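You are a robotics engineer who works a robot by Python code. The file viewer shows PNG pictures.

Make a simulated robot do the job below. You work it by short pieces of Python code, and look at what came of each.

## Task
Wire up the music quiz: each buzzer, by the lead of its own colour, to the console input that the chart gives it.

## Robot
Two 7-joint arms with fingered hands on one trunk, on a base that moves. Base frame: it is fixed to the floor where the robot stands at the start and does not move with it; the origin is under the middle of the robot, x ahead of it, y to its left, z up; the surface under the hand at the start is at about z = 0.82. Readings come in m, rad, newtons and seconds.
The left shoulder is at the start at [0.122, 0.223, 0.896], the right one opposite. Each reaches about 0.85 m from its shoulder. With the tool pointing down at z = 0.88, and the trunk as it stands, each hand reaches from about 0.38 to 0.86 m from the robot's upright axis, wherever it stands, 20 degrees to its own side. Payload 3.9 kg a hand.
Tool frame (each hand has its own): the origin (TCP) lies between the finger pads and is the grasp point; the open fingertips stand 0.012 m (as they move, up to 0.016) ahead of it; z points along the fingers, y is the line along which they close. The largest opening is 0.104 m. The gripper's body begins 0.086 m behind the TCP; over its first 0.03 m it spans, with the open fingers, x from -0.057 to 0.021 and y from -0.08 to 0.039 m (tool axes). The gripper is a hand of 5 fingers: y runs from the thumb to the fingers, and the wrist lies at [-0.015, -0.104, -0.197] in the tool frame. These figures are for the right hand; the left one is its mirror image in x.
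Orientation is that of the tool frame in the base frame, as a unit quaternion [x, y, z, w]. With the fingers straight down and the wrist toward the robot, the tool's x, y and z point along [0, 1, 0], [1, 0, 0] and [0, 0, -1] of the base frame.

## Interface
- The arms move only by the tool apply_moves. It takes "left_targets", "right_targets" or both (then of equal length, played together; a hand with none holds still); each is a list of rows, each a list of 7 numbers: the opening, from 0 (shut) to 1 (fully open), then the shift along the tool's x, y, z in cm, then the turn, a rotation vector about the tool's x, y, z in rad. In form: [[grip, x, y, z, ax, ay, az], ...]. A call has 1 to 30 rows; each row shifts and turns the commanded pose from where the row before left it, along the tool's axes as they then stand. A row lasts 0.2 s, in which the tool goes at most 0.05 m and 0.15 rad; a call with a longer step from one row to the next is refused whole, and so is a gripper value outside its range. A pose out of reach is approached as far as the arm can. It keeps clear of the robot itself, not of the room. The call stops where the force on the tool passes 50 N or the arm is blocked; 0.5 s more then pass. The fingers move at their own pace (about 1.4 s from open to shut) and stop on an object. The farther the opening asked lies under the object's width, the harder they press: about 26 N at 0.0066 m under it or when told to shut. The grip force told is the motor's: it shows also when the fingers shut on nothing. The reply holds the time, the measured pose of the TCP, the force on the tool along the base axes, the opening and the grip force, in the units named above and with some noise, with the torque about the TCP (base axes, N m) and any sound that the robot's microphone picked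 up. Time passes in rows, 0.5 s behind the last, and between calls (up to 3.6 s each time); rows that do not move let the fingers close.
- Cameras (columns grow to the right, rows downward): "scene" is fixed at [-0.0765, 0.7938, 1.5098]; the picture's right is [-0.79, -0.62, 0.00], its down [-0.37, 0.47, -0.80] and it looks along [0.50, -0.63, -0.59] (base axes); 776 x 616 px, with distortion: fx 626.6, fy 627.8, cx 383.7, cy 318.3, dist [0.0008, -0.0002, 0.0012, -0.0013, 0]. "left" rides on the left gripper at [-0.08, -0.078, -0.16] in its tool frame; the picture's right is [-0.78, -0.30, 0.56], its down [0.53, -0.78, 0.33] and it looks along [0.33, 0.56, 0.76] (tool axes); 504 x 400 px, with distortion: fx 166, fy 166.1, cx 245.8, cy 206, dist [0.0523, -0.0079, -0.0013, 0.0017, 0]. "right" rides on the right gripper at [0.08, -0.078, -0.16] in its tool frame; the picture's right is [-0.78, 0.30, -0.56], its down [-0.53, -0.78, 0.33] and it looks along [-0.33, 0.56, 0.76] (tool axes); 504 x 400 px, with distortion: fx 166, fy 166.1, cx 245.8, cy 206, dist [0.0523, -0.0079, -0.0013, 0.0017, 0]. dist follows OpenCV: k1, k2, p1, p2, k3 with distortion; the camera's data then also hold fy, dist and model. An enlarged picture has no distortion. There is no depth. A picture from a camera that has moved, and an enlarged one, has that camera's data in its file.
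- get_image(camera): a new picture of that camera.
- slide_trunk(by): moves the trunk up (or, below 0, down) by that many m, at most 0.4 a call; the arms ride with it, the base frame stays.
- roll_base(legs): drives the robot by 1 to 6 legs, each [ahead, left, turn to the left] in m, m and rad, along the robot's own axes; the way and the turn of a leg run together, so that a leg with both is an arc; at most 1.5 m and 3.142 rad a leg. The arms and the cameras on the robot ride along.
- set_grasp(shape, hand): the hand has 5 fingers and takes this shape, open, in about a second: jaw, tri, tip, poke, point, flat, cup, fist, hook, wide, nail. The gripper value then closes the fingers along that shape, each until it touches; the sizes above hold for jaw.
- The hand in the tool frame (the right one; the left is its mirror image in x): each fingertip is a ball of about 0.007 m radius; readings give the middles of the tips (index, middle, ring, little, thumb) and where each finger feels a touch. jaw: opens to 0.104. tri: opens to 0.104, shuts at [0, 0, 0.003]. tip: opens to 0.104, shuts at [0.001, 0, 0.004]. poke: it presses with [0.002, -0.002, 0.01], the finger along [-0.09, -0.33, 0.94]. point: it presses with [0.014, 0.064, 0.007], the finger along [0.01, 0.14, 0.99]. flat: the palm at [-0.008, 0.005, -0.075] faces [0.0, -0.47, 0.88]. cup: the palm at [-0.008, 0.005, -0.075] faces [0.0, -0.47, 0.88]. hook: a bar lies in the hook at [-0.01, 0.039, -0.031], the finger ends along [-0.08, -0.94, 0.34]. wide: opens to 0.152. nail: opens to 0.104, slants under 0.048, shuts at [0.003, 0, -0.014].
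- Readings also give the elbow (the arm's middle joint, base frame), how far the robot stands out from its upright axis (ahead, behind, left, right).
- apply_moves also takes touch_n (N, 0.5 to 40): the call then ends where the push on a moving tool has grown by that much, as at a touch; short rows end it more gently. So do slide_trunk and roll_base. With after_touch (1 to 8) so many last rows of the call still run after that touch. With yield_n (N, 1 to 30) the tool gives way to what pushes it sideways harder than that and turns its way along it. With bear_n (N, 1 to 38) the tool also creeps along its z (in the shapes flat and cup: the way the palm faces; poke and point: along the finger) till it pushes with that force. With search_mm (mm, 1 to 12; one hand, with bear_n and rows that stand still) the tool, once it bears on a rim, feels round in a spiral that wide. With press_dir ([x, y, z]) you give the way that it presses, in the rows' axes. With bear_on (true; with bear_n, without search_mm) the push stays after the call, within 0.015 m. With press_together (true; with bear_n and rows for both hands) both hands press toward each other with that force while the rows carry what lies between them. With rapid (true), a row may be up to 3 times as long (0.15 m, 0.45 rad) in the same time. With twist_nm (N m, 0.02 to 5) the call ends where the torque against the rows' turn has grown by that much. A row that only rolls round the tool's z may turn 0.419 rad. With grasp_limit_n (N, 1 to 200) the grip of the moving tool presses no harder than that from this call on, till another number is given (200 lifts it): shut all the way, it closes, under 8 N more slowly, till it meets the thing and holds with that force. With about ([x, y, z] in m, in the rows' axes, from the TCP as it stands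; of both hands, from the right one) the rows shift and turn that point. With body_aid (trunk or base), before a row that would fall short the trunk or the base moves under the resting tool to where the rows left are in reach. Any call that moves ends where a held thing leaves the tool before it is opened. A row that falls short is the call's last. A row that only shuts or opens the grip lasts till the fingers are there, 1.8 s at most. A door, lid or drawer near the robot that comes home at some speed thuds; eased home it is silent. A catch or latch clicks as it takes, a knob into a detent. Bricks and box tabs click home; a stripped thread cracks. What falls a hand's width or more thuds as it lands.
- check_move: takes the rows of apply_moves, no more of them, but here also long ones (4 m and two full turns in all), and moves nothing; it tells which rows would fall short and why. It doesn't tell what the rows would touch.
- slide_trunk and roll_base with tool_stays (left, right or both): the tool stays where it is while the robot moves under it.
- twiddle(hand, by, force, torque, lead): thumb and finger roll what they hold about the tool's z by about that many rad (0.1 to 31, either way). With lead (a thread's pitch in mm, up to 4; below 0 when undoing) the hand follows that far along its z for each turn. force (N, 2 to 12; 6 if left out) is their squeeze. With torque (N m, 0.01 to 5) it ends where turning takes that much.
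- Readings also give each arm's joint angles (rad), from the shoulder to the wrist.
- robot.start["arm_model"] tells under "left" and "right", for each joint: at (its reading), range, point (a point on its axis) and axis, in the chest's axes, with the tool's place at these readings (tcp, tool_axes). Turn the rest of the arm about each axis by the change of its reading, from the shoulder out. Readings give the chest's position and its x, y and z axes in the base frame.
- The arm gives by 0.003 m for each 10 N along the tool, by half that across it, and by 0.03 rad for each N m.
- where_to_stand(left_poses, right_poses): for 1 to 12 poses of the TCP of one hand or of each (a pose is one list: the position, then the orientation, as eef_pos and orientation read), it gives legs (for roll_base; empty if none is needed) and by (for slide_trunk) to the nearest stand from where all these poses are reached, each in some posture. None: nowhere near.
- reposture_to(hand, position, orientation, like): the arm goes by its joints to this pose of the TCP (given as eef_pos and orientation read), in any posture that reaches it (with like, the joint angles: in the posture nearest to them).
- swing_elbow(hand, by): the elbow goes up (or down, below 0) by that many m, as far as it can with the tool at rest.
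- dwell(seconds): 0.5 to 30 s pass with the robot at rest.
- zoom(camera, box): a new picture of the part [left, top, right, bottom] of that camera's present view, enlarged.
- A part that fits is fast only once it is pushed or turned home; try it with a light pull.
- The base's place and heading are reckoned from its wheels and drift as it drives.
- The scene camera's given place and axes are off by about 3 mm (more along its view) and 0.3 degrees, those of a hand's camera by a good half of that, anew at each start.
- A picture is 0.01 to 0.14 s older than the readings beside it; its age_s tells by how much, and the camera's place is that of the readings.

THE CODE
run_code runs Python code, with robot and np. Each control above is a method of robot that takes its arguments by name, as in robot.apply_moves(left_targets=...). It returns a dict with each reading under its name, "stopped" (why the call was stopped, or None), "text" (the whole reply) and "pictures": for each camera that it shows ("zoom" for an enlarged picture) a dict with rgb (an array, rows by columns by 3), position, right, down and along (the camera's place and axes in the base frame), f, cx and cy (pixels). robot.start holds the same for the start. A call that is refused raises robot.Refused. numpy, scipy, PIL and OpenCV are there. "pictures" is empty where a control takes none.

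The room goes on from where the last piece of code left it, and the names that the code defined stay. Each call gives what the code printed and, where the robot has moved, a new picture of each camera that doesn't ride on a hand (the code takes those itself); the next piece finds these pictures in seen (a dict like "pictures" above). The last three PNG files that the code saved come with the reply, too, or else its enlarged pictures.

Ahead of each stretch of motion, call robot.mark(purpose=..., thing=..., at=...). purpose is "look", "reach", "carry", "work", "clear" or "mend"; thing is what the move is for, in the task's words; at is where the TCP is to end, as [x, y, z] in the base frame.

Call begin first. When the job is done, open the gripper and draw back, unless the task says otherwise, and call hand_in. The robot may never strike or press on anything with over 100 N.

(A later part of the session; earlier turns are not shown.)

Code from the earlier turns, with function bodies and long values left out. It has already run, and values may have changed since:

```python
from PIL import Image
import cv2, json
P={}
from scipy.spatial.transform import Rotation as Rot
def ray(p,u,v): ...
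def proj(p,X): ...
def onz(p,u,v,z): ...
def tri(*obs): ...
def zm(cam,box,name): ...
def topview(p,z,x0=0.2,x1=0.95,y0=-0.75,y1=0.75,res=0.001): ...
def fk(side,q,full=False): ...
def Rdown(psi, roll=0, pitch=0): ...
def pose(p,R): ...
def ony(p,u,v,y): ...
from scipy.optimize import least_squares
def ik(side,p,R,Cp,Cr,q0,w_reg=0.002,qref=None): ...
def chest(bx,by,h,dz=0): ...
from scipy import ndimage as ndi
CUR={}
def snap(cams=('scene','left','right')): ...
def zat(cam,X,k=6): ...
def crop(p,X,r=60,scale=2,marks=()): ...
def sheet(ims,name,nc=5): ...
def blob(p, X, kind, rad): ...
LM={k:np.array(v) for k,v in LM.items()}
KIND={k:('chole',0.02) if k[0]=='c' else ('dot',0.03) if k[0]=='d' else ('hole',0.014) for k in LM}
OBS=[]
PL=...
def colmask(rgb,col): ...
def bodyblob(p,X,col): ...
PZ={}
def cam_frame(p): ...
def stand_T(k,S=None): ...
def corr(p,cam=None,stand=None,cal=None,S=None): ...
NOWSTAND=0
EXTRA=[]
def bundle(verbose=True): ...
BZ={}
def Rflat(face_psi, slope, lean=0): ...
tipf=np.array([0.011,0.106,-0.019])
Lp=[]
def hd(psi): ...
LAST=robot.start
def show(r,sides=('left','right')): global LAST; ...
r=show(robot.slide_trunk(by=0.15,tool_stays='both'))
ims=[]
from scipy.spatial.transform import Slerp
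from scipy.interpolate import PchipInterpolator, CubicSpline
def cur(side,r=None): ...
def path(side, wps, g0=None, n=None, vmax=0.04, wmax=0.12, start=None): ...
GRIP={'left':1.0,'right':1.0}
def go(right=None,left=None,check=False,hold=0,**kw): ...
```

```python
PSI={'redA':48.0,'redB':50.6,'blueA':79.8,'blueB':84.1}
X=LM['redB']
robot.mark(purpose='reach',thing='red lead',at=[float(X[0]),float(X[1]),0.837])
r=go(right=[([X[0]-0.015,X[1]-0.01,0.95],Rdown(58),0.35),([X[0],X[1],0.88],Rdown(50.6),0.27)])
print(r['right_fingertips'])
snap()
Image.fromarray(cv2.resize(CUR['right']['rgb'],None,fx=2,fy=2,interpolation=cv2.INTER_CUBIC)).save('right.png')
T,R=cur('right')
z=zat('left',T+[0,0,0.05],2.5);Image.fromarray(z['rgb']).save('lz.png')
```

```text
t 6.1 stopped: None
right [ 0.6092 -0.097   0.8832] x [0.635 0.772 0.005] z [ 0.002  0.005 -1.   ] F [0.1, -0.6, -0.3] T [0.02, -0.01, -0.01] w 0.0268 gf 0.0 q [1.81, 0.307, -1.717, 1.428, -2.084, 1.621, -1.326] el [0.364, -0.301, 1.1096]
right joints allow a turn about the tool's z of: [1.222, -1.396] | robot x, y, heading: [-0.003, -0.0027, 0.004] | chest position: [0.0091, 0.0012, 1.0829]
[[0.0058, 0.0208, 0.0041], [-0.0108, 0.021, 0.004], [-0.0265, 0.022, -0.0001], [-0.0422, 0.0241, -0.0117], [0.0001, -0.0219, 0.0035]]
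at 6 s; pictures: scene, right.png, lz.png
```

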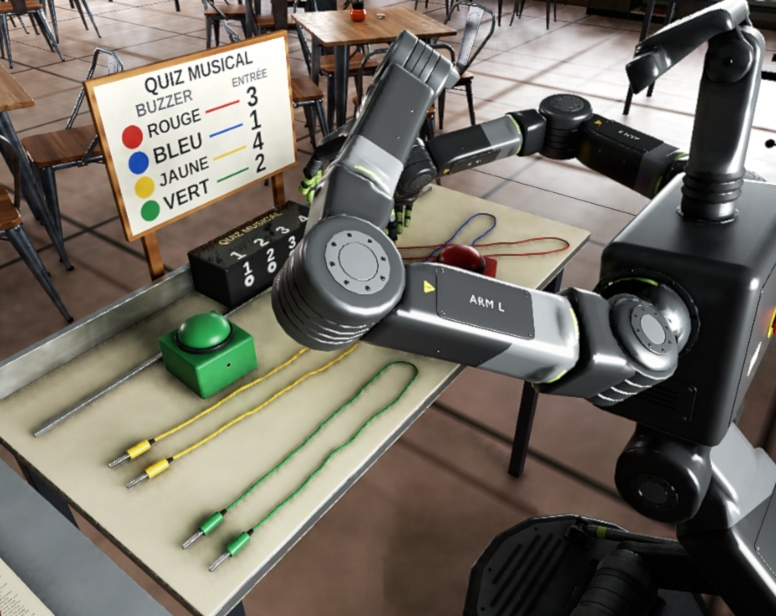

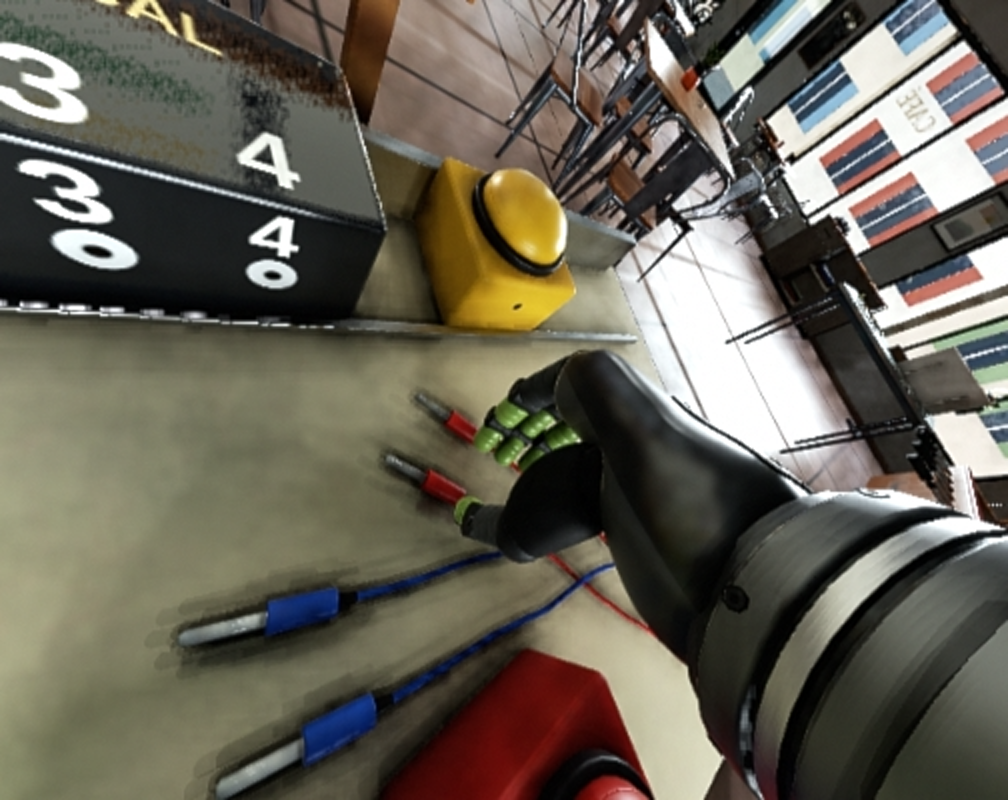

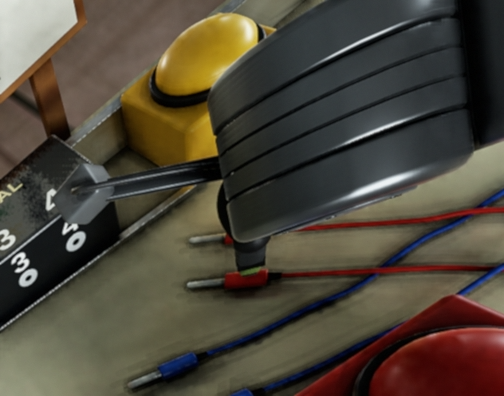

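```python
def snap(cams=('scene','left','right')):
    global LAST
    for c in cams:
        r=robot.get_image(camera=c);CUR[c]=r['pictures'][c]
    if 'right_eef_pos' in r: LAST=r
    return r
r=snap();print([k for k in r.keys()],r['text'])
VIEW=0
def W2R(X,stand=None):
    R,t=stand_T(NOWSTAND if stand is None else stand);return R.T@(np.array(X)-t)
def observe(cam,names,add=True,k=6,name='sheet.png'):
    global VIEW;VIEW+=1;ims=[];out=[]
    for nm in names:
        X=LM[nm];q0=corr(CUR[cam],cam);u,v=proj(q0,X);H,W=q0['rgb'].shape[:2]
        if not(5<u<W-5 and 5<v<H-5) or (X-q0['position'])@q0['along']<0.02: print(nm,'out of view');continue
        z=zat(cam,X if cam=='scene' else W2R(X),k);q=corr(z)
        c=bodyblob(q,X,nm[0])[0] if nm in PL else blob(q,X,*KIND[nm])
        ims.append(crop(q,X,90,1,[(proj(q,X),(0,255,0))]+([(c,(255,0,255))] if c is not None else [])))
        if c is None: print(nm,'not found');continue
        dep=(X-q['position'])@q['along'];print(cam,nm,'off mm',((c-proj(q,X))*dep/q['f']*1e3).round(2))
        out.append(dict(cam=cam,name=nm,uv=c,pic={a:v for a,v in z.items() if a!='rgb'},stand=NOWSTAND,view=VIEW,w=0.5 if nm in PL else 1))
    if ims: sheet(ims,name,7)
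    if add: OBS.extend(out)
    return out
o=observe('right',['c3','c4','ys','blueA','blueB','redB'],add=False,k=4)
```

```text
['stopped', 'text', 'taken', 'pictures'] taken
right c3 off mm [-0.17 -0.03]
right c4 off mm [-0.23 -0.06]
right ys off mm [0.42 0.16]
right blueA off mm [-1.21 -2.52]
right blueB off mm [-1.85 -2.9 ]
right redB off mm [-1.3  -1.35]
at 6 s; pictures: sheet.png
```

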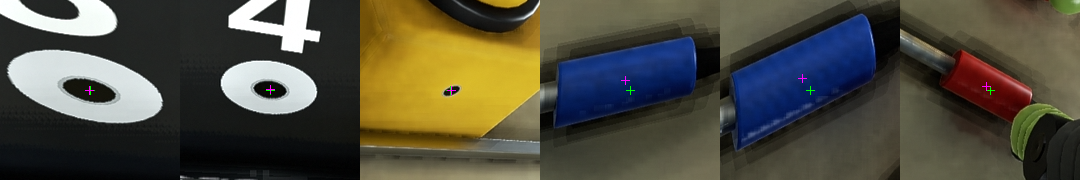

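```python
o[-1]['w']=0.2;OBS.extend(o);bundle()
p=CUR['right'];M=cam_frame(p);T,R=cur('right');print(R.T@(p['position']-T),(R.T@M).T)
```

```text
scene [-1.1 -0.8 -1.7] [-0.07  0.11  0.03]
left [1.1 1.2 2.7] [-0.07  0.18 -0.15]
right [ 1.3 -0.5 -1.6] [ 0.04 -0.02  0.06]
bc [0.4198 0.0509 0.8899] [1.  1.  1.7]
blueA [ 0.5693 -0.0054  0.8309] [0.9 0.9 1.6]
blueB [ 0.5144 -0.015   0.8309] [0.9 0.9 1.6]
bs [0.3661 0.0537 0.8634] [1.  1.1 1.6]
c1 [0.7361 0.1707 0.8642] [1.1 1.  1.9]
c2 [0.7377 0.1107 0.8642] [1.  0.9 1.9]
c3 [0.7393 0.0508 0.8642] [1.  0.8 1.9]
c4 [ 0.741  -0.0092  0.8642] [1.  0.8 1.9]
dB [0.8882 0.2495 1.0846] [1.6 1.2 1.7]
dG [0.8882 0.2495 0.9937] [1.6 1.1 1.9]
dR [0.8882 0.2495 1.1299] [1.6 1.1 1.7]
dY [0.8882 0.2495 1.039 ] [1.6 1.2 1.8]
gA [0.3944 0.5488 0.831 ] [1.4 1.8 1.6]
gB [0.3455 0.5474 0.831 ] [1.4 1.8 1.6]
gs [0.5805 0.3549 0.8634] [1.3 1.5 1.6]
rc [ 0.432  -0.0876  0.8899] [0.9 1.  1.7]
redA [ 0.6506 -0.1243  0.8309] [1.1 1.  1.6]
redB [ 0.6101 -0.095   0.8309] [1.  1.  1.6]
rs [ 0.3789 -0.0946  0.8634] [0.9 1.1 1.6]
ys [ 0.7465 -0.1899  0.8634] [0.8 0.9 1.6]
{0: array([0., 0., 0.])}
res mm rms 0.2 []
[ 0.0815 -0.0787 -0.1594] [[-0.7763  0.2946 -0.5572]
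 [-0.5345 -0.7762  0.3343]
 [-0.334   0.5574  0.7601]]
at 6 s; pictures: none, as the robot has not moved
```

```python
CAMOFF={'right':np.array([0.08,-0.078,-0.16]),'left':np.array([-0.08,-0.078,-0.16])}
CAMR={'right':cam_frame(P['right']),'left':cam_frame(P['left'])}
for s in CAMR: CAMR[s]=cur(s,robot.start)[1].T@CAMR[s]
def campose(side,p=None):
    p=p or CUR[side];R=cam_frame(p)@CAMR[side].T;return np.array(p['position'])-R@CAMOFF[side],R
print(campose('right')[0],cur('right')[0],Rot.from_matrix(campose('right')[1].T@cur('right')[1]).as_rotvec())
print(robot.check_move(right_targets=[[0.27,0,0,0,0,0,0]])['text'])
T,R=cur('right');print((R@np.array(LAST['right_fingertips']).T).T+T)
T,R=campose('right');print((R@np.array(LAST['right_fingertips']).T).T+T)
def descend(X,psi,zc,pitch=8,roll=0,back=0.0015,side_off=0.0,g=0.26,start=None,extra=0.005):
    R=Rdown(psi,roll,pitch);f=hd(psi);y=np.array([f[1],-f[0],0])
    p=np.array([X[0],X[1],zc])-f*(back+0.004*np.sin(np.radians(pitch)))+y*side_off
    rows=path('right',[(p+[0,0,0.02],R,g),(p+[0,0,0.004],R,g)],vmax=0.012,wmax=0.05,start=start)
    d=R.T@np.array([0,0,-0.1])
    rows+=[[g,*[float(x) for x in d],0,0,0]]*int(round((0.004+extra)/0.001))
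    r=robot.apply_moves(right_targets=rows,touch_n=2.5);GRIP['right']=g;print('aim',p);return show(r,('right',))
r=descend(LM['redB'],50.6,0.8365,start=((cur('right')[0]+campose('right')[0])/2,cur('right')[1]))
print(r['right_fingertips'])
snap();T,R=cur('right');print(campose('right')[0])
z=zat('right',T,4);Image.fromarray(z['rgb']).save('rz.png')
```

```text
[ 0.6103 -0.0955  0.8827] [ 0.6092 -0.097   0.8832] [ 0.0037 -0.0022  0.    ]
every row is in reach
right fingertips at the last pose, as now bent (base frame): [[0.629, -0.104, 0.879], [0.619, -0.117, 0.879], [0.609, -0.13, 0.883], [0.601, -0.143, 0.895], [0.592, -0.081, 0.88]]
[[ 0.629  -0.1057  0.8791]
 [ 0.6186 -0.1187  0.8791]
 [ 0.6094 -0.1314  0.8831]
 [ 0.601  -0.145   0.8946]
 [ 0.5924 -0.083   0.8797]]
[[ 0.6301 -0.1042  0.8787]
 [ 0.6197 -0.1172  0.8787]
 [ 0.6105 -0.1299  0.8827]
 [ 0.6021 -0.1434  0.8942]
 [ 0.5935 -0.0815  0.8792]]
aim [ 0.6088 -0.0965  0.8365]
t 10.6 stopped: stopped in row 15 (right hand): the force on the tool changed by as much as was asked; the commanded pose now lies on the row's line, as far along as the tool got
right [ 0.6093 -0.096   0.8334] x [0.631 0.764 0.133] z [ 0.087  0.101 -0.991] F [0.2, 0.5, 2.4] T [0.0, -0.02, 0.01] w 0.0261 gf 0.0 q [1.717, 0.38, -1.745, 1.532, -2.213, 1.491, -1.171] el [0.36, -0.3246, 1.0785]
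right_touch: [-, [-0.0154, 0.0192, 0.0132], -, -, -] | right joints allow a turn about the tool's z of: [1.571, -1.396] | robot x, y, heading: [-0.003, -0.0027, 0.004] | chest position: [0.0089, 0.0011, 1.0829] | stopped in row 15 (right hand): the force on the tool changed by as much as was asked; the commanded pose now lies on the row's line, as far along as the tool got
[[0.006, 0.02, 0.0032], [-0.0108, 0.021, 0.004], [-0.027, 0.0209, -0.0002], [-0.0436, 0.0233, -0.0115], [0.0003, -0.0213, 0.0029]]
[ 0.6097 -0.0954  0.8324]
at 11 s; pictures: scene, rz.png
```

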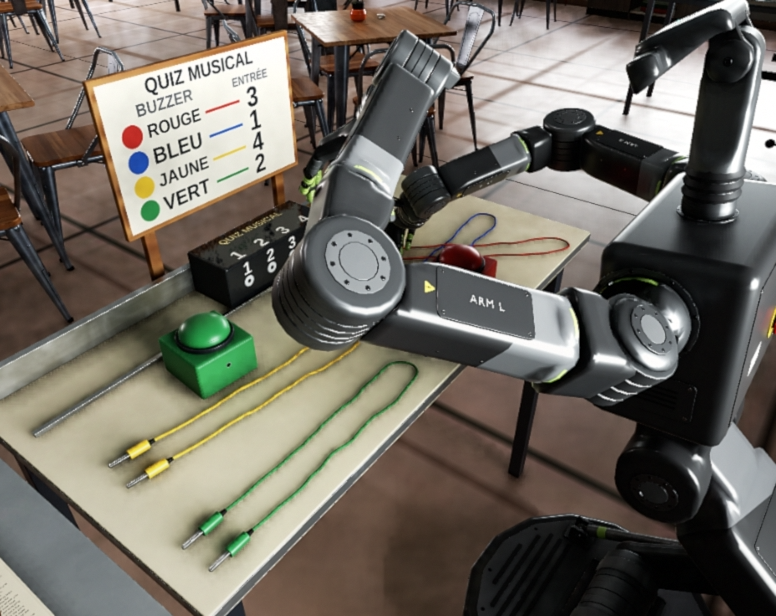

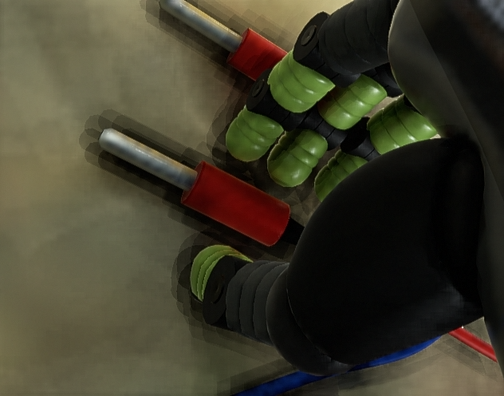

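```python
ZT=0.8208
EXTRA.append(lambda L: [(L['blueA'][2]-(ZT+0.0068))/0.0008])
o=observe('right',['redB','c4','ys','blueA','blueB'],add=False,k=4)
print([a['name'] for a in o])
OBS.extend(o);bundle()
def overlay(z,pts,name=None,scale=2,cols=None):
    q=corr(z);im=cv2.resize(z['rgb'],None,fx=scale,fy=scale,interpolation=cv2.INTER_CUBIC)
    for i,X in enumerate(pts):
        u,v=proj(q,X);cv2.drawMarker(im,(int(round((u+.5)*scale-.5)),int(round((v+.5)*scale-.5))),(cols[i] if cols else (255,0,255)),cv2.MARKER_CROSS,11,1)
    if name: Image.fromarray(im).save(name)
    return im
T,R=campose('right')
tips=(R@np.array(LAST['right_fingertips']).T).T+T
X=LM['redB'];f=hd(50.6)
print('plug in tool',R.T@(X-T))
overlay(z,list(tips)+[X+f*a for a in (-0.015,0,0.015,0.045)],'rz.png');
```

```text
right redB off mm [-1.06  0.83]
right c4 off mm [-0.42  1.58]
right ys off mm [-1.31  1.43]
right blueA off mm [-1.68 -0.73]
right blueB off mm [-0.58 -2.95]
['redB', 'c4', 'ys', 'blueA', 'blueB']
scene [-1.2  0.1 -5.3] [-0.16  0.08  0.  ]
left [0.8 2.5 3.6] [-0.07  0.19 -0.15]
right [ 0.6 -0.5 -1.6] [-0.04 -0.01  0.03]
bc [0.4195 0.0518 0.8874] [1.1 1.  1.3]
blueA [ 0.5696 -0.0045  0.8281] [0.8 0.9 0.7]
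blueB [ 0.5145 -0.0145  0.8281] [0.9 0.9 0.8]
bs [0.3657 0.0545 0.8608] [1.  1.  1.1]
c1 [0.7373 0.1722 0.8613] [1.  0.9 1.2]
c2 [0.739  0.1119 0.8613] [1.  0.9 1.2]
c3 [0.7406 0.0517 0.8613] [0.9 0.8 1.2]
c4 [ 0.7423 -0.0086  0.8613] [0.9 0.8 1.2]
dB [0.89   0.2512 1.0828] [1.5 1.2 1.1]
dG [0.89   0.2512 0.9914] [1.5 1.2 1.2]
dR [0.89   0.2512 1.1283] [1.5 1.2 1.1]
dY [0.89   0.2512 1.037 ] [1.5 1.2 1.2]
gA [0.3942 0.5516 0.8282] [1.4 1.8 0.8]
gB [0.3451 0.5501 0.8282] [1.4 1.8 0.8]
gs [0.581  0.357  0.8608] [1.3 1.5 1.1]
rc [ 0.4317 -0.0872  0.8873] [1.  1.  1.2]
redA [ 0.6513 -0.1242  0.8282] [1.  0.9 0.8]
redB [ 0.6103 -0.0946  0.8282] [0.9 0.9 0.8]
rs [ 0.3786 -0.0942  0.8608] [1.  1.1 1.1]
ys [ 0.7474 -0.1902  0.8608] [0.8 0.9 1.1]
{0: array([0., 0., 0.])}
res mm rms 0.33 [('right', 'ys', 1, np.float64(1.2))]
plug in tool [ 0.0004 -0.0001  0.0043]
at 11 s; pictures: sheet.png, rz.png
```

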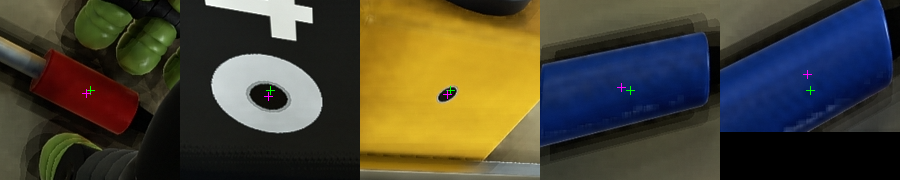

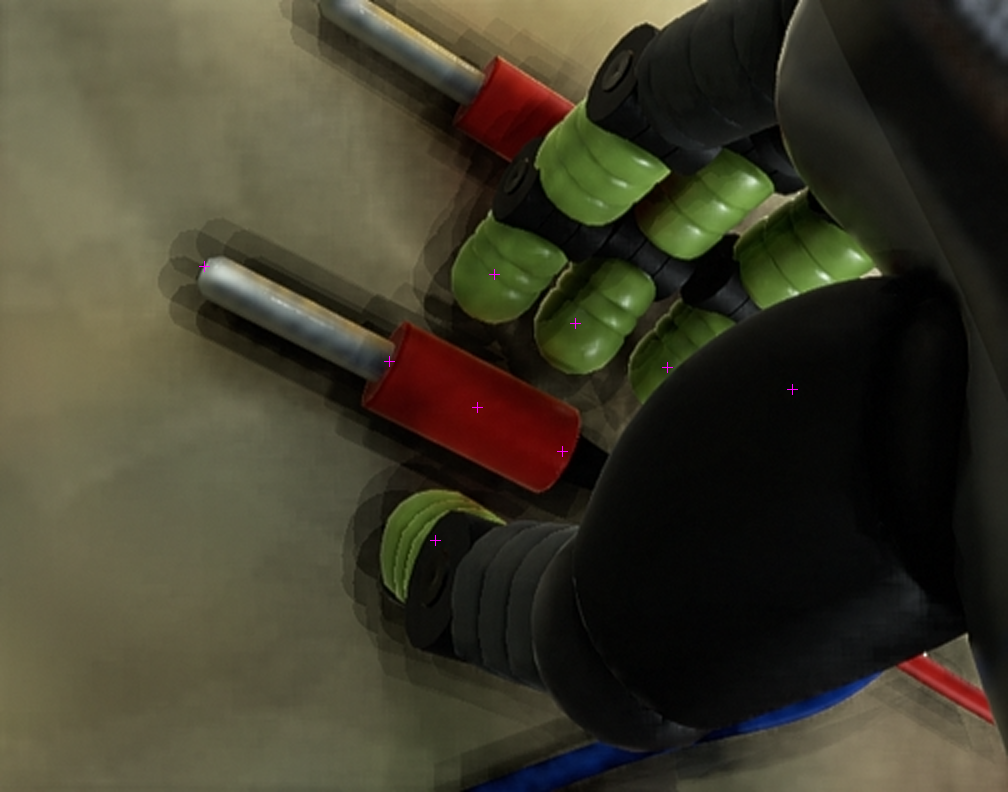

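```python
r=show(robot.apply_moves(right_targets=[[0.05,0,0,0,0,0,0]]),('right',));GRIP['right']=0.05
print(r['right_fingertips'])
snap(('right',));T,R=campose('right');print(T)
z=zat('right',T+hd(50.6)*0.012,5)
tips=(R@np.array(LAST['right_fingertips']).T).T+T
overlay(z,list(tips)+[X+f*a for a in (-0.015,0,0.015,0.045)],'rz.png');
```

```text
t 12.6 stopped: None
right [ 0.6081 -0.0959  0.8335] x [0.629 0.765 0.138] z [ 0.09   0.104 -0.99 ] F [0.1, -0.3, 3.4] T [0.04, -0.03, 0.04] w 0.0094 gf 18.6 q [1.716, 0.38, -1.745, 1.534, -2.215, 1.491, -1.169] el [0.36, -0.3246, 1.0785]
left_mean force: [0.1, 0.11, -0.02] | right_mean force: [0.0, -0.24, 0.94] | right_touch: [[0.005, 0.0108, 0.005], [-0.0117, 0.0086, 0.0054], -, -, [0.0001, -0.0042, 0.003]] | right joints allow a turn about the tool's z of: [1.571, -1.396] | robot x, y, heading: [-0.003, -0.0027, 0.004] | chest position: [0.0088, 0.0011, 1.0829]
[[0.0046, 0.0144, 0.0034], [-0.0123, 0.0124, 0.0048], [-0.028, 0.0094, -0.0001], [-0.0426, 0.01, -0.0112], [0.0009, -0.0087, 0.0013]]
[ 0.6095 -0.0948  0.8325]
at 13 s; pictures: scene, rz.png
```

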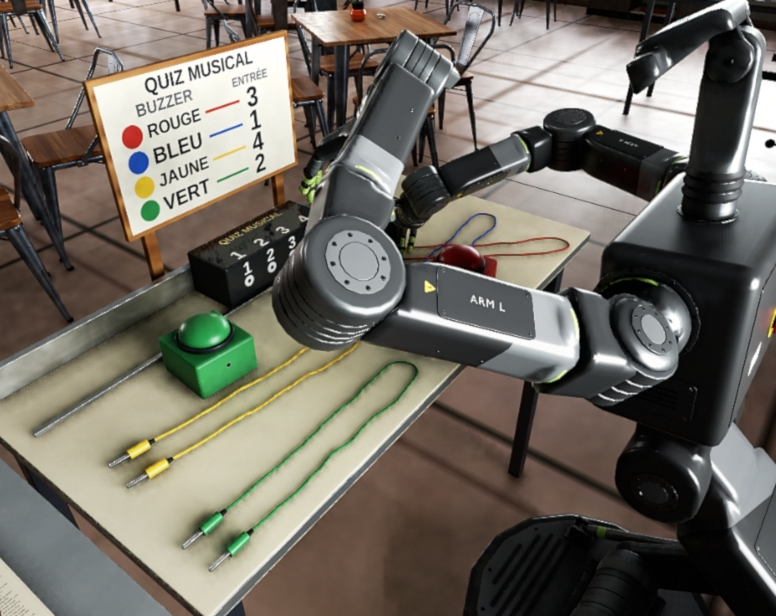

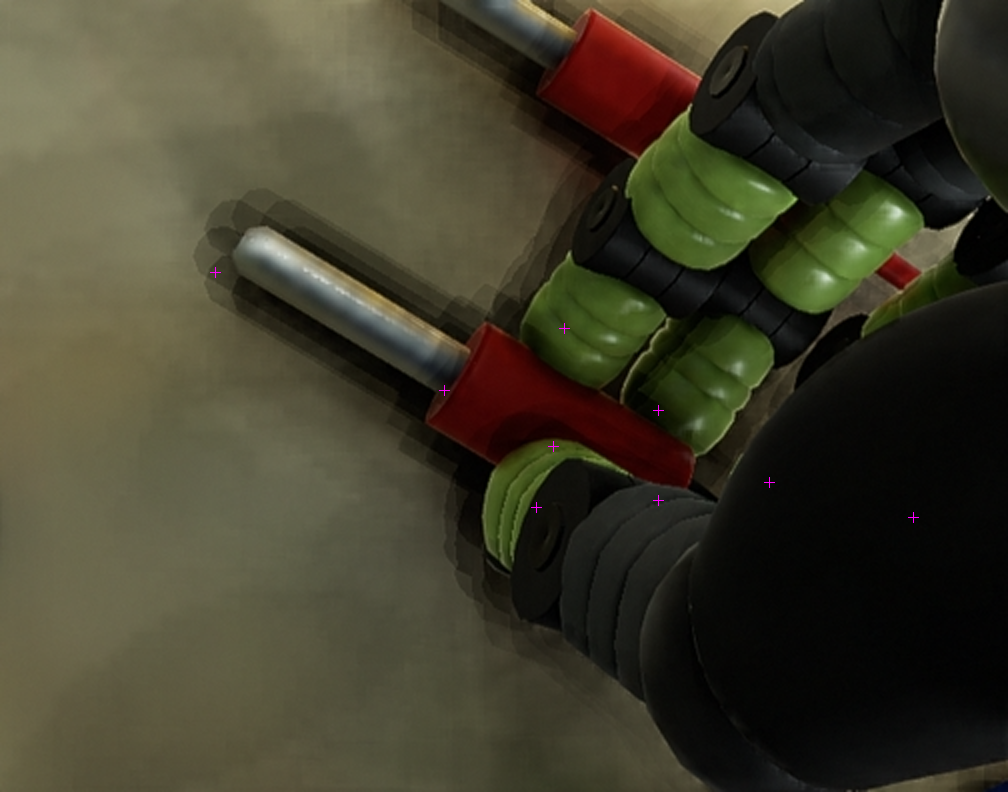

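```python
def pinview(q,C,a,s0=-0.005,s1=0.056,hw=0.013,res=0.00015):
    # picture warped into the plane through the plug's axis that faces the camera; columns: along the axis from the body's middle
    v=C+a*0.03-q['position'];v/=np.linalg.norm(v);n=np.cross(v,a);n/=np.linalg.norm(n)
    S,Tt=np.meshgrid(np.arange(s0,s1,res),np.arange(-hw,hw,res))
    W=C+S[...,None]*a+Tt[...,None]*n;uv=proj(q,W.reshape(-1,3)).reshape(S.shape+(2,)).astype(np.float32)
    return cv2.remap(q['rgb'],uv[...,0],uv[...,1],cv2.INTER_CUBIC),n,(s0,hw,res)
def pindraw(im,g,extra=()):
    s0,hw,res=g;im=cv2.resize(im,None,fx=1.5,fy=1.5,interpolation=cv2.INTER_CUBIC);k=1.5/res
    px=lambda s,t:(int(round((s-s0)*k)),int(round((t+hw)*k)))
    for s in np.arange(0,0.056,0.005):
        cv2.line(im,px(s,-hw),px(s,-hw+0.001),(255,255,0),1);cv2.putText(im,str(int(round(s*1e3))),px(s+0.0002,-hw+0.002),0,0.35,(255,255,0),1)
    for t in np.arange(-0.010,0.0101,0.001):
        cv2.line(im,px(0.0545 if round(t*1e3)%5 else 0.053,t),px(0.056,t),(255,255,0),1)
    for s in (0.018,0.024,0.03,0.036,0.042):
        for t in (-PR,PR): cv2.circle(im,px(s,t),1,(255,0,255),-1)
    cv2.circle(im,px(PT,0),1,(255,0,255),-1)
    for s in (0.003,0.009,0.015):
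        for t in (-BR,BR): cv2.circle(im,px(s,t),1,(0,255,255),-1)
    for s,t in extra: cv2.drawMarker(im,px(s,t),(0,255,0),cv2.MARKER_CROSS,7,1)
    return im
PR,BR,PT=0.003,0.007,0.045
q=corr(z)
tip=onz(q,236/2,243/2,0.8282);base=onz(q,455/2,368/2,0.8282);a=(tip-base)/np.linalg.norm(tip-base);C=base-a*0.015
print(tip,base,np.linalg.norm(tip-base),np.degrees(np.arctan2(a[1],a[0])))
snap(('left',));zl=zat('left',C+a*0.025,6)
ims=[]
for zz in (z,zl):
    im,n,g=pinview(corr(zz),C,a);ims.append(pindraw(im,g));print(n)
for key in [('scene','gA'),('scene','gB')]:
    im,n,g=pinview(corr(PZ[key]),LM[key[1]],hd(91.7));ims.append(pindraw(im,g))
sheet(ims,'sheet.png',2)
```

```text
[ 0.6418 -0.0631  0.8282] [ 0.622  -0.0852  0.8282] 0.029671572208394906 48.18000726832344
[ 0.6731 -0.6022  0.4293]
[ 0.6106 -0.5463  0.5734]
at 13 s; pictures: sheet.png
```

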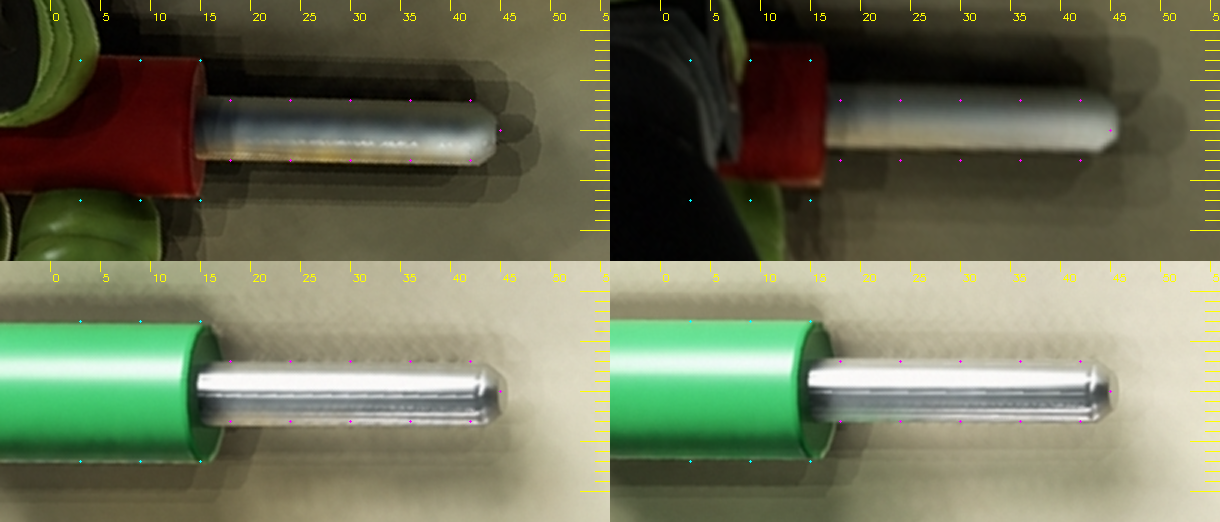

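```python
PR,BR,PT=0.003175,0.007,0.045
def pinfit(q,C,a,col,rng=0.004,smax=0.041):
    im,n,g=pinview(q,C,a);s0,hw,res=g;I=ndi.gaussian_filter(im.astype(float),(1.0,1.5,0));I=np.sqrt(I)
    Gy=np.gradient(I,axis=0);H,W=I.shape[:2]
    # along: where the body's colour ends
    m=colmask(cv2.GaussianBlur(im,(5,5),0),col)
    best=None;ss=np.arange(0.019,smax,0.0005)
    for t0 in np.arange(-rng,rng,0.0001):
        for dt in np.arange(-0.004,0.00401,0.0001):
            tt=t0+dt*(ss-0.03)/0.022;sc=0
            for e in (-PR,PR):
                gg=Gy[np.clip(np.round((tt+e+hw)/res).astype(int),0,H-1),np.round((ss-s0)/res).astype(int)]
                sc+=np.sqrt(np.abs(gg.mean(0)).sum())
            if best is None or sc>best[0]: best=(sc,t0,dt/0.022)
    _,t0,k=best
    ends=[]
    for e in (-0.0062,0.0062,-0.0058,0.0058):
        row=m[int(round((t0+k*(0.015-0.03)+e+hw)/res))];idx=np.nonzero(row[int((0.006-s0)/res):int((0.024-s0)/res)])[0]
        if len(idx)>5: ends.append(0.006+(idx.max()+0.5)*res)
    v=C+a*0.015-q['position'];v/=np.linalg.norm(v);ct=abs(v@a)/np.sqrt(1-(v@a)**2)
    sb=np.mean(ends)-0.0036*ct if ends else np.nan
    return dict(t0=t0,k=k,sb=sb,n=n,im=im,g=g,C=C,a=a,q=q)
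def fitshow(F):
    ex=[(s,F['t0']+F['k']*(s-0.03)+e) for s in (0.021,0.039) for e in (-PR,PR)]
    if np.isfinite(F['sb']): ex+=[(F['sb'],F['t0']+F['k']*(F['sb']-0.03)+e) for e in (-BR,BR)]+[(F['sb']+0.03,F['t0']+F['k']*(F['sb']))]
    return pindraw(F['im'],F['g'],ex)
def pinsolve(Fs,C0,a0,sig,Rf=np.eye(3)):
    # sig: prior sd of the middle along Rf's axes (3) and of the axis' lean along Rf's y and z (2)
    def mk(x):
        a=a0+Rf[:,1]*x[3]+Rf[:,2]*x[4];return C0+Rf@x[:3],a/np.linalg.norm(a)
    def f(x):
        C,a=mk(x);r=list(x/np.array(sig))
        for F in Fs:
            o=F['q']['position'];sd=F.get('sd',0.00015)
            pt=lambda s:F['C']+F['a']*s+F['n']*(F['t0']+F['k']*(s-0.03))
            N=np.cross(pt(0.02)-o,pt(0.04)-o);N/=np.linalg.norm(N)
            e1,e2=N@(C+a*0.02-o),N@(C+a*0.042-o);r+=[(e1+e2)/2/sd,(e1-e2)/0.0002]
            for key,s in (('sb',0.015),('st',0.045)):
                if np.isfinite(F.get(key,np.nan)):
                    d=pt(F[key])-o;d/=np.linalg.norm(d);r.append(np.cross(N,d)@(C+a*s-o)/max(sd,0.0003))
        return np.array(r)
    s=least_squares(f,np.zeros(5),x_scale=1e-3);return mk(s.x)
F=pinfit(corr(z),C,a,'r');Fl=pinfit(corr(zl),C,a,'r')
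print([(round(F_['t0']*1e3,2),round(np.degrees(F_['k']),2),round(F_['sb']*1e3,2)) for F_ in (F,Fl)])
sheet([fitshow(F),fitshow(Fl)],'sheet.png',2)
C[2]=ZT+0.007
C1,a1=pinsolve([F],C,a,[.005,.005,.0002,.2,.002],Rdown(48))
T,R=campose('right');HOLD=(R.T@(C1-T),R.T@a1);print('in hand',HOLD,'tip',HOLD[0]+HOLD[1]*PT)
def toolpose(tip,psi,roll=0,hold=None,elev=0):
    # tool pose that puts the held plug's tip at tip, its axis along psi
    c,a=hold or HOLD;y=np.array([0,1.,0]);y-=a*(a@y);y/=np.linalg.norm(y);M=np.array([a,y,np.cross(a,y)]).T
    R=Rdown(psi,0,elev)@Rot.from_euler('x',roll,degrees=True).as_matrix()@M.T
    return np.array(tip)-R@(c+a*PT),R
S=LM['rs'];fr=hd(7.6)
Tp,Rp=toolpose(S-fr*0.015,7.6,10)
wps=[(T+[0,0,0.03],R,0.05),(np.array([0.53,-0.17,0.915]),Rdown(42,0,8),0.05),(np.array([0.40,-0.215,0.915]),Rdown(25,5,8),0.05),(np.array([0.315,-0.16,0.89]),Rdown(12,10,8),0.05),(Tp,Rp,0.05)]
print(Tp);go(right=wps,check=True);
```

```text
[(np.float64(-0.0), np.float64(1.3), np.float64(14.43)), (np.float64(-1.4), np.float64(0.78), np.float64(15.85))]
in hand (array([-0.0007,  0.0021,  0.0047]), array([0.9882, 0.0653, 0.1382])) tip [0.0438 0.0051 0.0109]
[ 0.3188 -0.1008  0.8658]
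15 rows: every row is in reach
right fingertips at the last pose, as now bent (base frame): [[0.328, -0.111, 0.86], [0.312, -0.114, 0.858], [0.294, -0.113, 0.859], [0.278, -0.119, 0.869], [0.319, -0.091, 0.865]]
at 13 s; pictures: scene, sheet.png
```

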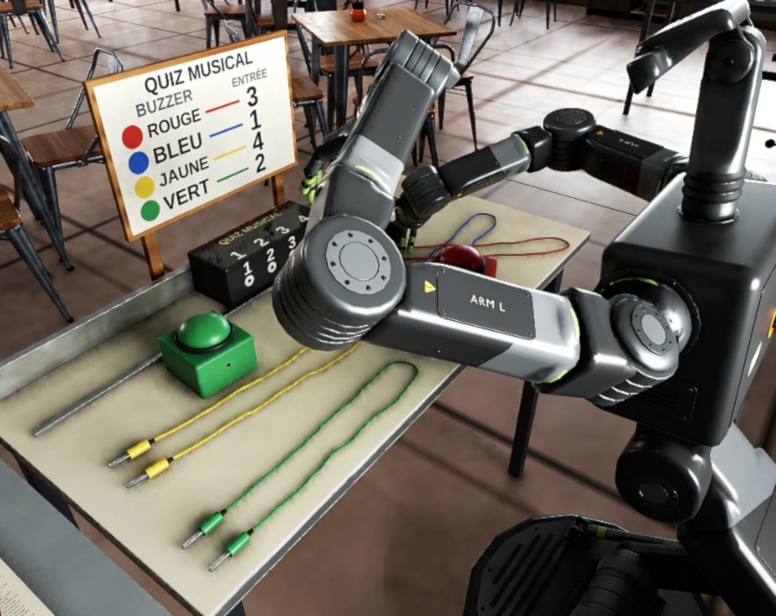

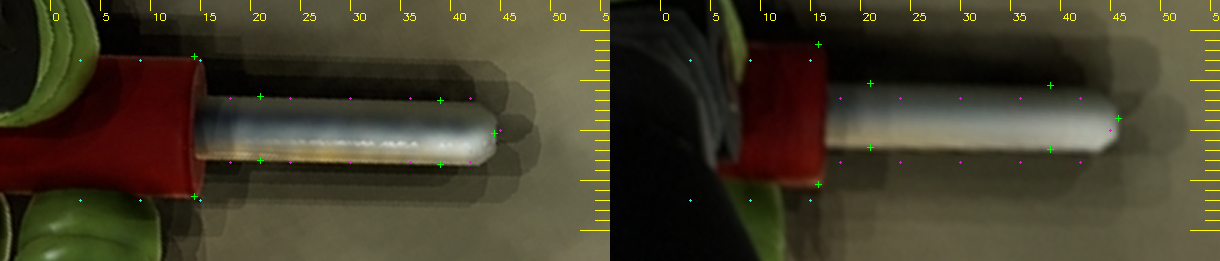

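```python
robot.mark(purpose='reach',thing='red buzzer',at=[0.43,-0.03,0.93])
r=show(robot.set_grasp(shape='flat',hand='left'));print(r['left_fingertips'])
FT=np.array(r['left_fingertips'])
for sl in (35,45,55):
    R=Rflat(0,sl,0);print(sl,((R@(FT-FT[1]).T).T).round(3).tolist(),'wrist',R@([0.015,-0.104,-0.197]-FT[1]),'cam',R@([-0.08,-0.078,-0.16]-FT[1]))
```

```text
t 13.9 stopped: None
left [0.4539 0.1817 1.1138] x [-0.     1.    -0.003] z [-0.003 -0.003 -1.   ] F [-0.2, 0.2, -0.2] T [-0.01, 0.02, -0.01] w 0.0 gf 0.0 q [2.304, 0.86, -1.494, 1.97, 1.56, -1.623, 1.108] el [0.2377, 0.456, 1.2105]
right [ 0.6082 -0.0963  0.8338] x [0.629 0.765 0.138] z [ 0.09   0.104 -0.99 ] F [-1.4, -0.7, 2.2] T [-0.01, -0.06, 0.02] w 0.0077 gf 14.6 q [1.716, 0.38, -1.745, 1.532, -2.215, 1.491, -1.169] el [0.36, -0.3246, 1.0785]
right_touch: [[0.006, 0.0087, 0.0062], [-0.0124, 0.0079, 0.0048], -, -, [0.0015, -0.0043, 0.0044]] | robot x, y, heading: [-0.003, -0.0027, 0.004] | chest position: [0.0086, 0.001, 1.0829]
[[-0.0104, 0.0934, -0.0196], [0.011, 0.1025, -0.0156], [0.0331, 0.095, -0.0209], [0.0529, 0.0718, -0.032], [-0.0486, 0.0512, -0.045]]
35 [[-0.001, -0.004, 0.023], [0.0, 0.0, 0.0], [0.001, 0.02, -0.013], [0.0, 0.053, -0.014], [0.002, 0.014, 0.083]] wrist [0.0627 0.2215 0.1502] cam [0.0423 0.134  0.2049]
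45 [[-0.001, -0.008, 0.022], [0.0, 0.0, 0.0], [0.001, 0.022, -0.009], [0.0, 0.054, -0.005], [0.002, -0.0, 0.084]] wrist [0.0627 0.1921 0.1864] cam [0.0423 0.0963 0.225 ]
55 [[-0.001, -0.012, 0.02], [0.0, 0.0, 0.0], [0.001, 0.023, -0.005], [0.0, 0.054, 0.004], [0.002, -0.015, 0.083]] wrist [0.0627 0.1568 0.2169] cam [0.0423 0.0558 0.2383]
at 14 s; pictures: scene
```

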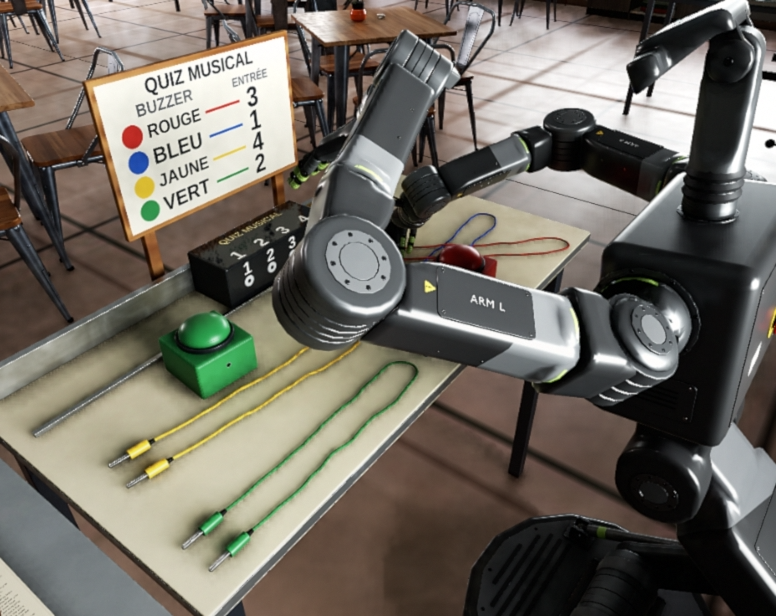

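```python
print(r['right_fingertips'])
def measure(col,sig=(.003,.0005,.001,.01,.15),others=(),upd=True,name='sheet.png',full=False):
    global HOLD
    snap(('right',)+tuple(others));T,R=campose('right');Rw,tw=stand_T(NOWSTAND);T=Rw@T+tw;R=Rw@R
    C=T+R@HOLD[0];a=R@HOLD[1];Fs=[]
    for cam in ('right',)+tuple(others):
        X=C+a*0.02;z=zat(cam,X if cam=='scene' else W2R(X),5 if cam=='right' else 6);F=pinfit(corr(z),C,a,col);Fs.append(F);F['z']=z
        if cam!='right':F['sd']=0.0008
        print(cam,'t0',round(F['t0']*1e3,2),'k',round(np.degrees(F['k']),2),'sb',round(F['sb']*1e3,2),'n(tool)',(R.T@F['n']).round(2))
    ims=[fitshow(F) for F in Fs]
    if full: ims+=[cv2.resize(F['z']['rgb'],(504,396)) for F in Fs]
    sheet(ims,name,2)
    y=R[:,1]-a*(a@R[:,1]);y/=np.linalg.norm(y)
    C1,a1=pinsolve(Fs[:1],C,a,sig,np.array([a,y,np.cross(a,y)]).T);H=(R.T@(C1-T),R.T@a1)
    print('hold',H[0],H[1],'tip(tool)',H[0]+H[1]*PT,'tip(world)',C1+a1*PT,'axis',a1)
    if upd: HOLD=H
    return Fs
Fs=measure('r',upd=False,full=True)
```

```text
[[0.0058, 0.0127, 0.0036], [-0.0109, 0.0129, 0.0039], [-0.0281, 0.0075, 0.0003], [-0.0423, 0.0075, -0.0118], [0.0011, -0.0091, 0.002]]
right t0 -1.7 k -0.26 sb 16.65 n(tool) [ 0.    0.9  -0.43]
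hold [0.0005 0.0015 0.0062] [0.9837 0.0651 0.1673] tip(tool) [0.0448 0.0044 0.0138] tip(world) [ 0.6421 -0.063   0.8274] axis [ 0.6848  0.7282 -0.0283]
at 14 s; pictures: sheet.png
```

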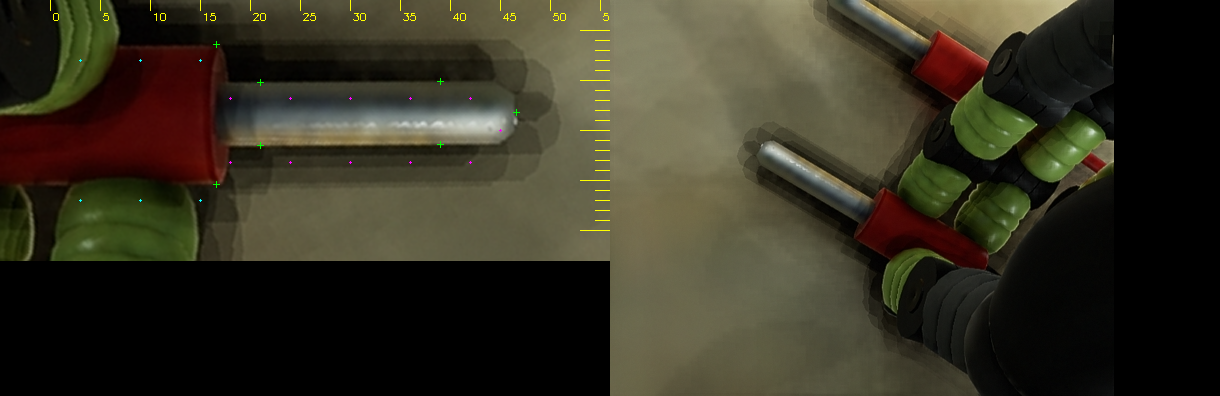

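```python
print(CUR['right']['position'],CUR['right']['along'],Fs[0]['z']['position'],Fs[0]['z']['along'],z['position'],z['along'])
for i in range(3):
    p=robot.get_image(camera='right')['pictures']['right'];zz=robot.zoom(camera='right',box=[190,180,290,260])['pictures']['zoom']
    print(p['position'],p['along'],p['age_s'],zz['position'],zz['along'],zz['cx'],zz['cy'],zz['f'])
print({k:z[k] for k in ('cx','cy','f')},{k:Fs[0]['z'][k] for k in ('cx','cy','f')})
def canon(z,f=830,cx=250,cy=60):
    M=np.array([[f/z['f'],0,cx-z['cx']*f/z['f']],[0,f/z['f'],cy-z['cy']*f/z['f']]]);return cv2.warpAffine(z['rgb'],M,(504,396),flags=cv2.INTER_CUBIC)
sheet([canon(z),canon(Fs[0]['z']),canon(zz)],'sheet.png',3)
```

```text
[ 0.5846 -0.0018  1.004 ] [ 0.2869 -0.5298 -0.7981] [ 0.5846 -0.0018  1.004 ] [ 0.2869 -0.5298 -0.7981] [ 0.5843 -0.0014  1.0038] [ 0.2869 -0.5299 -0.798 ]
[ 0.5846 -0.0018  1.004 ] [ 0.2869 -0.5298 -0.7981] 0.124 [ 0.5846 -0.0018  1.004 ] [ 0.2869 -0.5298 -0.7981] 280.7 128.6 824.7
[ 0.5846 -0.0018  1.004 ] [ 0.2869 -0.5298 -0.7981] 0.124 [ 0.5846 -0.0018  1.004 ] [ 0.2869 -0.5298 -0.7981] 280.7 128.6 824.7
[ 0.5846 -0.0018  1.004 ] [ 0.2869 -0.5298 -0.7981] 0.124 [ 0.5846 -0.0018  1.004 ] [ 0.2869 -0.5298 -0.7981] 280.7 128.6 824.7
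{'cx': 312.4, 'cy': 69.6, 'f': 825.5} {'cx': 346.9, 'cy': 94.1, 'f': 825.5}
at 14 s; pictures: sheet.png
```

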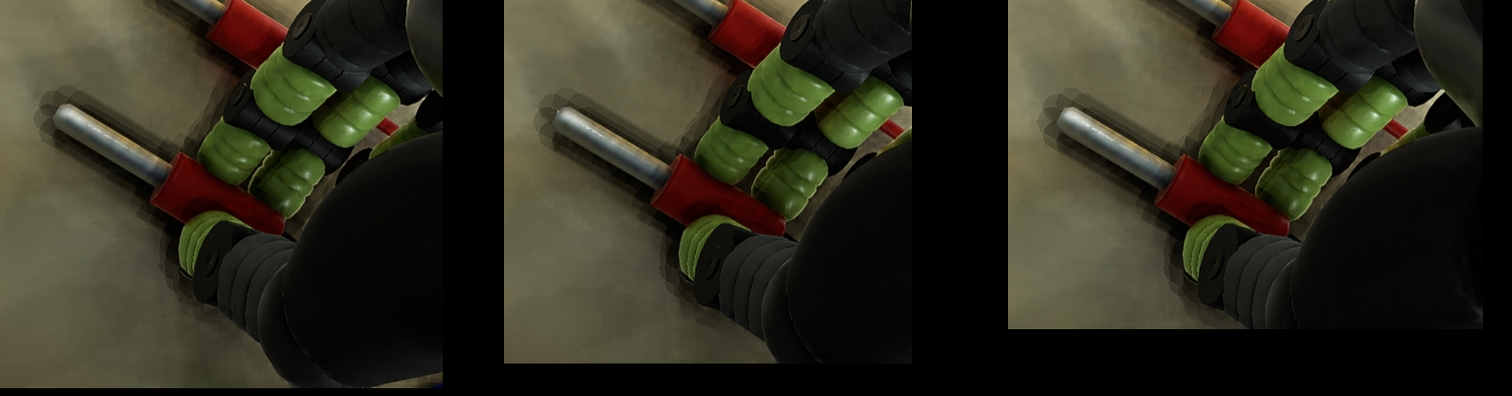

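```python
robot.mark(purpose='reach',thing='red lead',at=[0.609,-0.095,0.833])
r=show(robot.apply_moves(right_targets=[[0.0,0,0,0,0,0,0]]*2),('right',));GRIP['right']=0.0
print(r['right_fingertips'])
ONT=(.003,.004,.0002,.15,.003)
Fs=measure('r',sig=ONT,full=True)
```

```text
t 14.8 stopped: None
right [ 0.6083 -0.0955  0.8338] x [0.629 0.765 0.14 ] z [ 0.091  0.107 -0.99 ] F [0.2, 0.3, 2.9] T [0.05, -0.01, 0.05] w 0.0066 gf 25.7 q [1.716, 0.379, -1.745, 1.532, -2.215, 1.491, -1.169] el [0.3603, -0.3236, 1.0795]
left_mean force: [0.16, -0.05, 0.01] | right_mean force: [-0.04, -0.61, 3.12] | right_touch: [[0.002, 0.0084, 0.0043], [-0.0105, 0.0077, 0.0057], -, -, [-0.0004, -0.0038, 0.0045]] | right joints allow a turn about the tool's z of: [1.571, -1.396] | robot x, y, heading: [-0.003, -0.0027, 0.004] | chest position: [0.0087, 0.0012, 1.0829]
[[0.0024, 0.0135, 0.004], [-0.0106, 0.0127, 0.0048], [-0.028, 0.0057, -0.0003], [-0.0423, 0.0075, -0.0118], [0.0004, -0.008, 0.0019]]
right t0 1.0 k 4.69 sb 15.41 n(tool) [ 0.    0.9  -0.43]
hold [-0.0001  0.0006  0.0047] [0.9784 0.155  0.1368] tip(tool) [0.0439 0.0076 0.0109] tip(world) [ 0.6437 -0.065   0.8302] axis [0.7468 0.665  0.0021]
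at 15 s; pictures: scene, sheet.png
```

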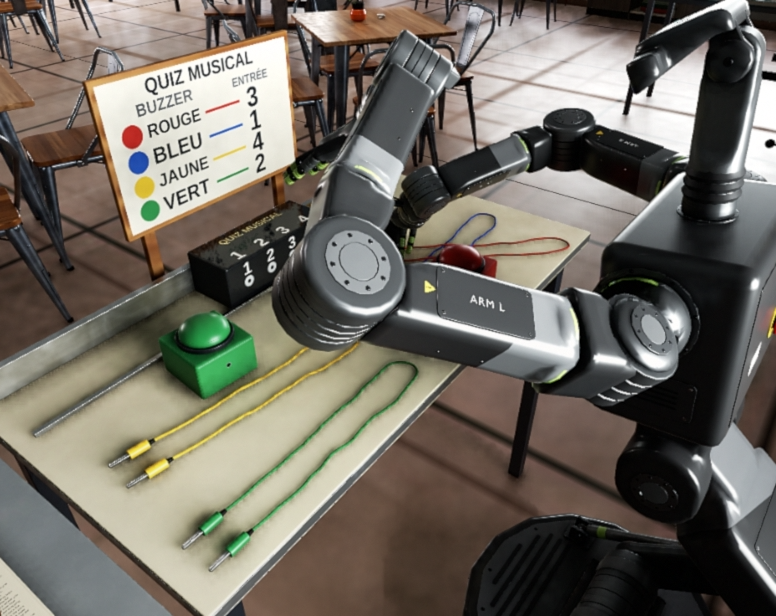

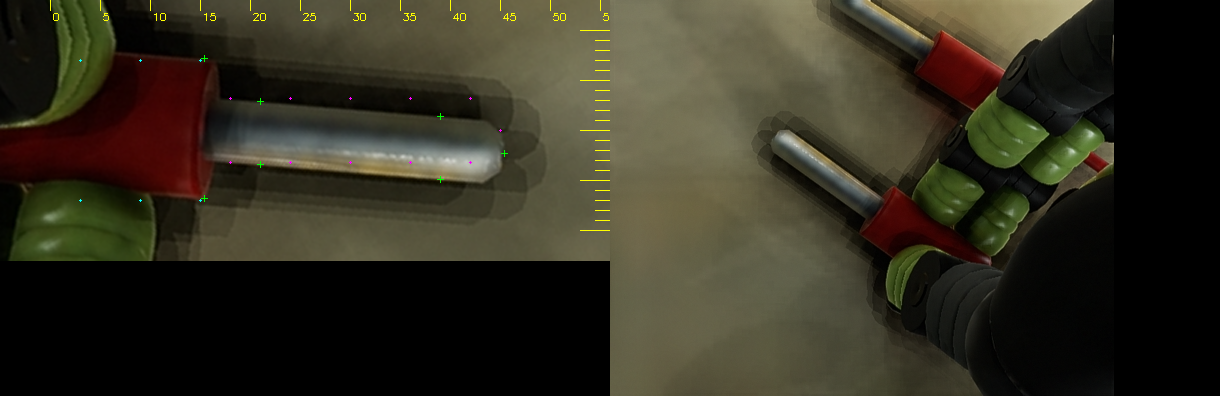

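```python
def sync(side):
    # settled pose from the hand camera's data, which is steadier than a single reading
    snap((side,));T,R=campose(side);LAST[side+'_eef_pos']=list(T);LAST[side+'_orientation']=list(Rot.from_matrix(R).as_quat());return T,R
LAST=dict(LAST)
print(cur('right')[0],sync('right')[0],cur('left')[0],sync('left')[0])
def backpose(ctr,psi,gap,up=0.0,slope=45,lat=-0.018,z=0.856):
    f=hd(psi);l=np.cross([0,0,1],f);R=Rflat(psi,slope,3)
    tip=np.array([ctr[0],ctr[1],z+up])+f*(0.0535+0.007+gap)+l*(lat+up*0.6)
    return tip-R@FT[1],R
T,R=cur('right')
Tp,Rp=toolpose(LM['rs']-fr*0.03,7.6,10)
wR=[(T+[0,0,0.03],R,0),(np.array([0.53,-0.17,0.915]),Rdown(44,0,8),0),(np.array([0.40,-0.215,0.915]),Rdown(30,5,8),0),(np.array([0.305,-0.16,0.89]),Rdown(19,10,8),0),(Tp,Rp,0)]
Tl,Rl=cur('left');Tb,Rb=backpose(LM['rc'],7.6,0.02,0.05)
mid=Slerp([0,1],Rot.from_matrix([Rl,Rb]))(0.6).as_matrix()
wL=[(np.array([0.46,0.15,1.06]),mid,1.0),(Tb,Rb,1.0)]
print(Tp,Tb,np.degrees(np.linalg.norm(Rot.from_matrix(Rl.T@Rb).as_rotvec())))
go(right=wR,left=wL,check=True,vmax=0.033,wmax=0.11);
Cp2=np.array(LAST['chest position']);Cr2=np.array(LAST['chest axes']).T
q,e1,e2=ik('left',Tb,Rb,Cp2,Cr2,np.array(LAST['left_joint angles']));print(q,e1,e2,Cp2+Cr2@fk('left',q,True)[2][3])
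q,e1,e2=ik('right',Tp,Rp,Cp2,Cr2,np.array(LAST['right_joint angles']));print(q,e1,e2,Cp2+Cr2@fk('right',q,True)[2][3])
print(LAST['left_gripper_width'])
```

```text
[ 0.6083 -0.0955  0.8338] [ 0.6093 -0.095   0.8348] [0.4539 0.1821 1.1137] [0.4563 0.1846 1.1139]
[ 0.3037 -0.1045  0.8655] [ 0.4457 -0.0196  0.9747] 75.07627359991938
18 rows: right hand would fall short: row 14 (row 14: joint 4 at its end (1 is at the shoulder); short by 0.022 m and 0.035 rad; another posture of the arm reaches the last pose; with body_aid the robot looks for a place from which the rows are in reach)
left fingertips at the last pose, as now bent (base frame): [[0.509, -0.075, 0.93], [0.512, -0.068, 0.906], [0.51, -0.044, 0.897], [0.504, -0.012, 0.901], [0.516, -0.063, 0.981]]
right fingertips at the last pose, as now bent (base frame): [[0.309, -0.116, 0.859], [0.296, -0.118, 0.857], [0.278, -0.118, 0.859], [0.264, -0.126, 0.868], [0.302, -0.097, 0.864]]
[ 1.5546  0.4315 -1.2808  1.3161  2.2191 -1.4314  0.7955] 1.9443560158319266e-05 0.0001565621268217225 [0.3488 0.3439 1.0383]
[ 1.8865  0.3818 -1.7457  2.4315 -1.5935  1.8655  0.2353] 3.894614214110138e-05 0.00022035720934916606 [ 0.3523 -0.3255  1.1318]
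0.0
at 15 s; pictures: scene
```

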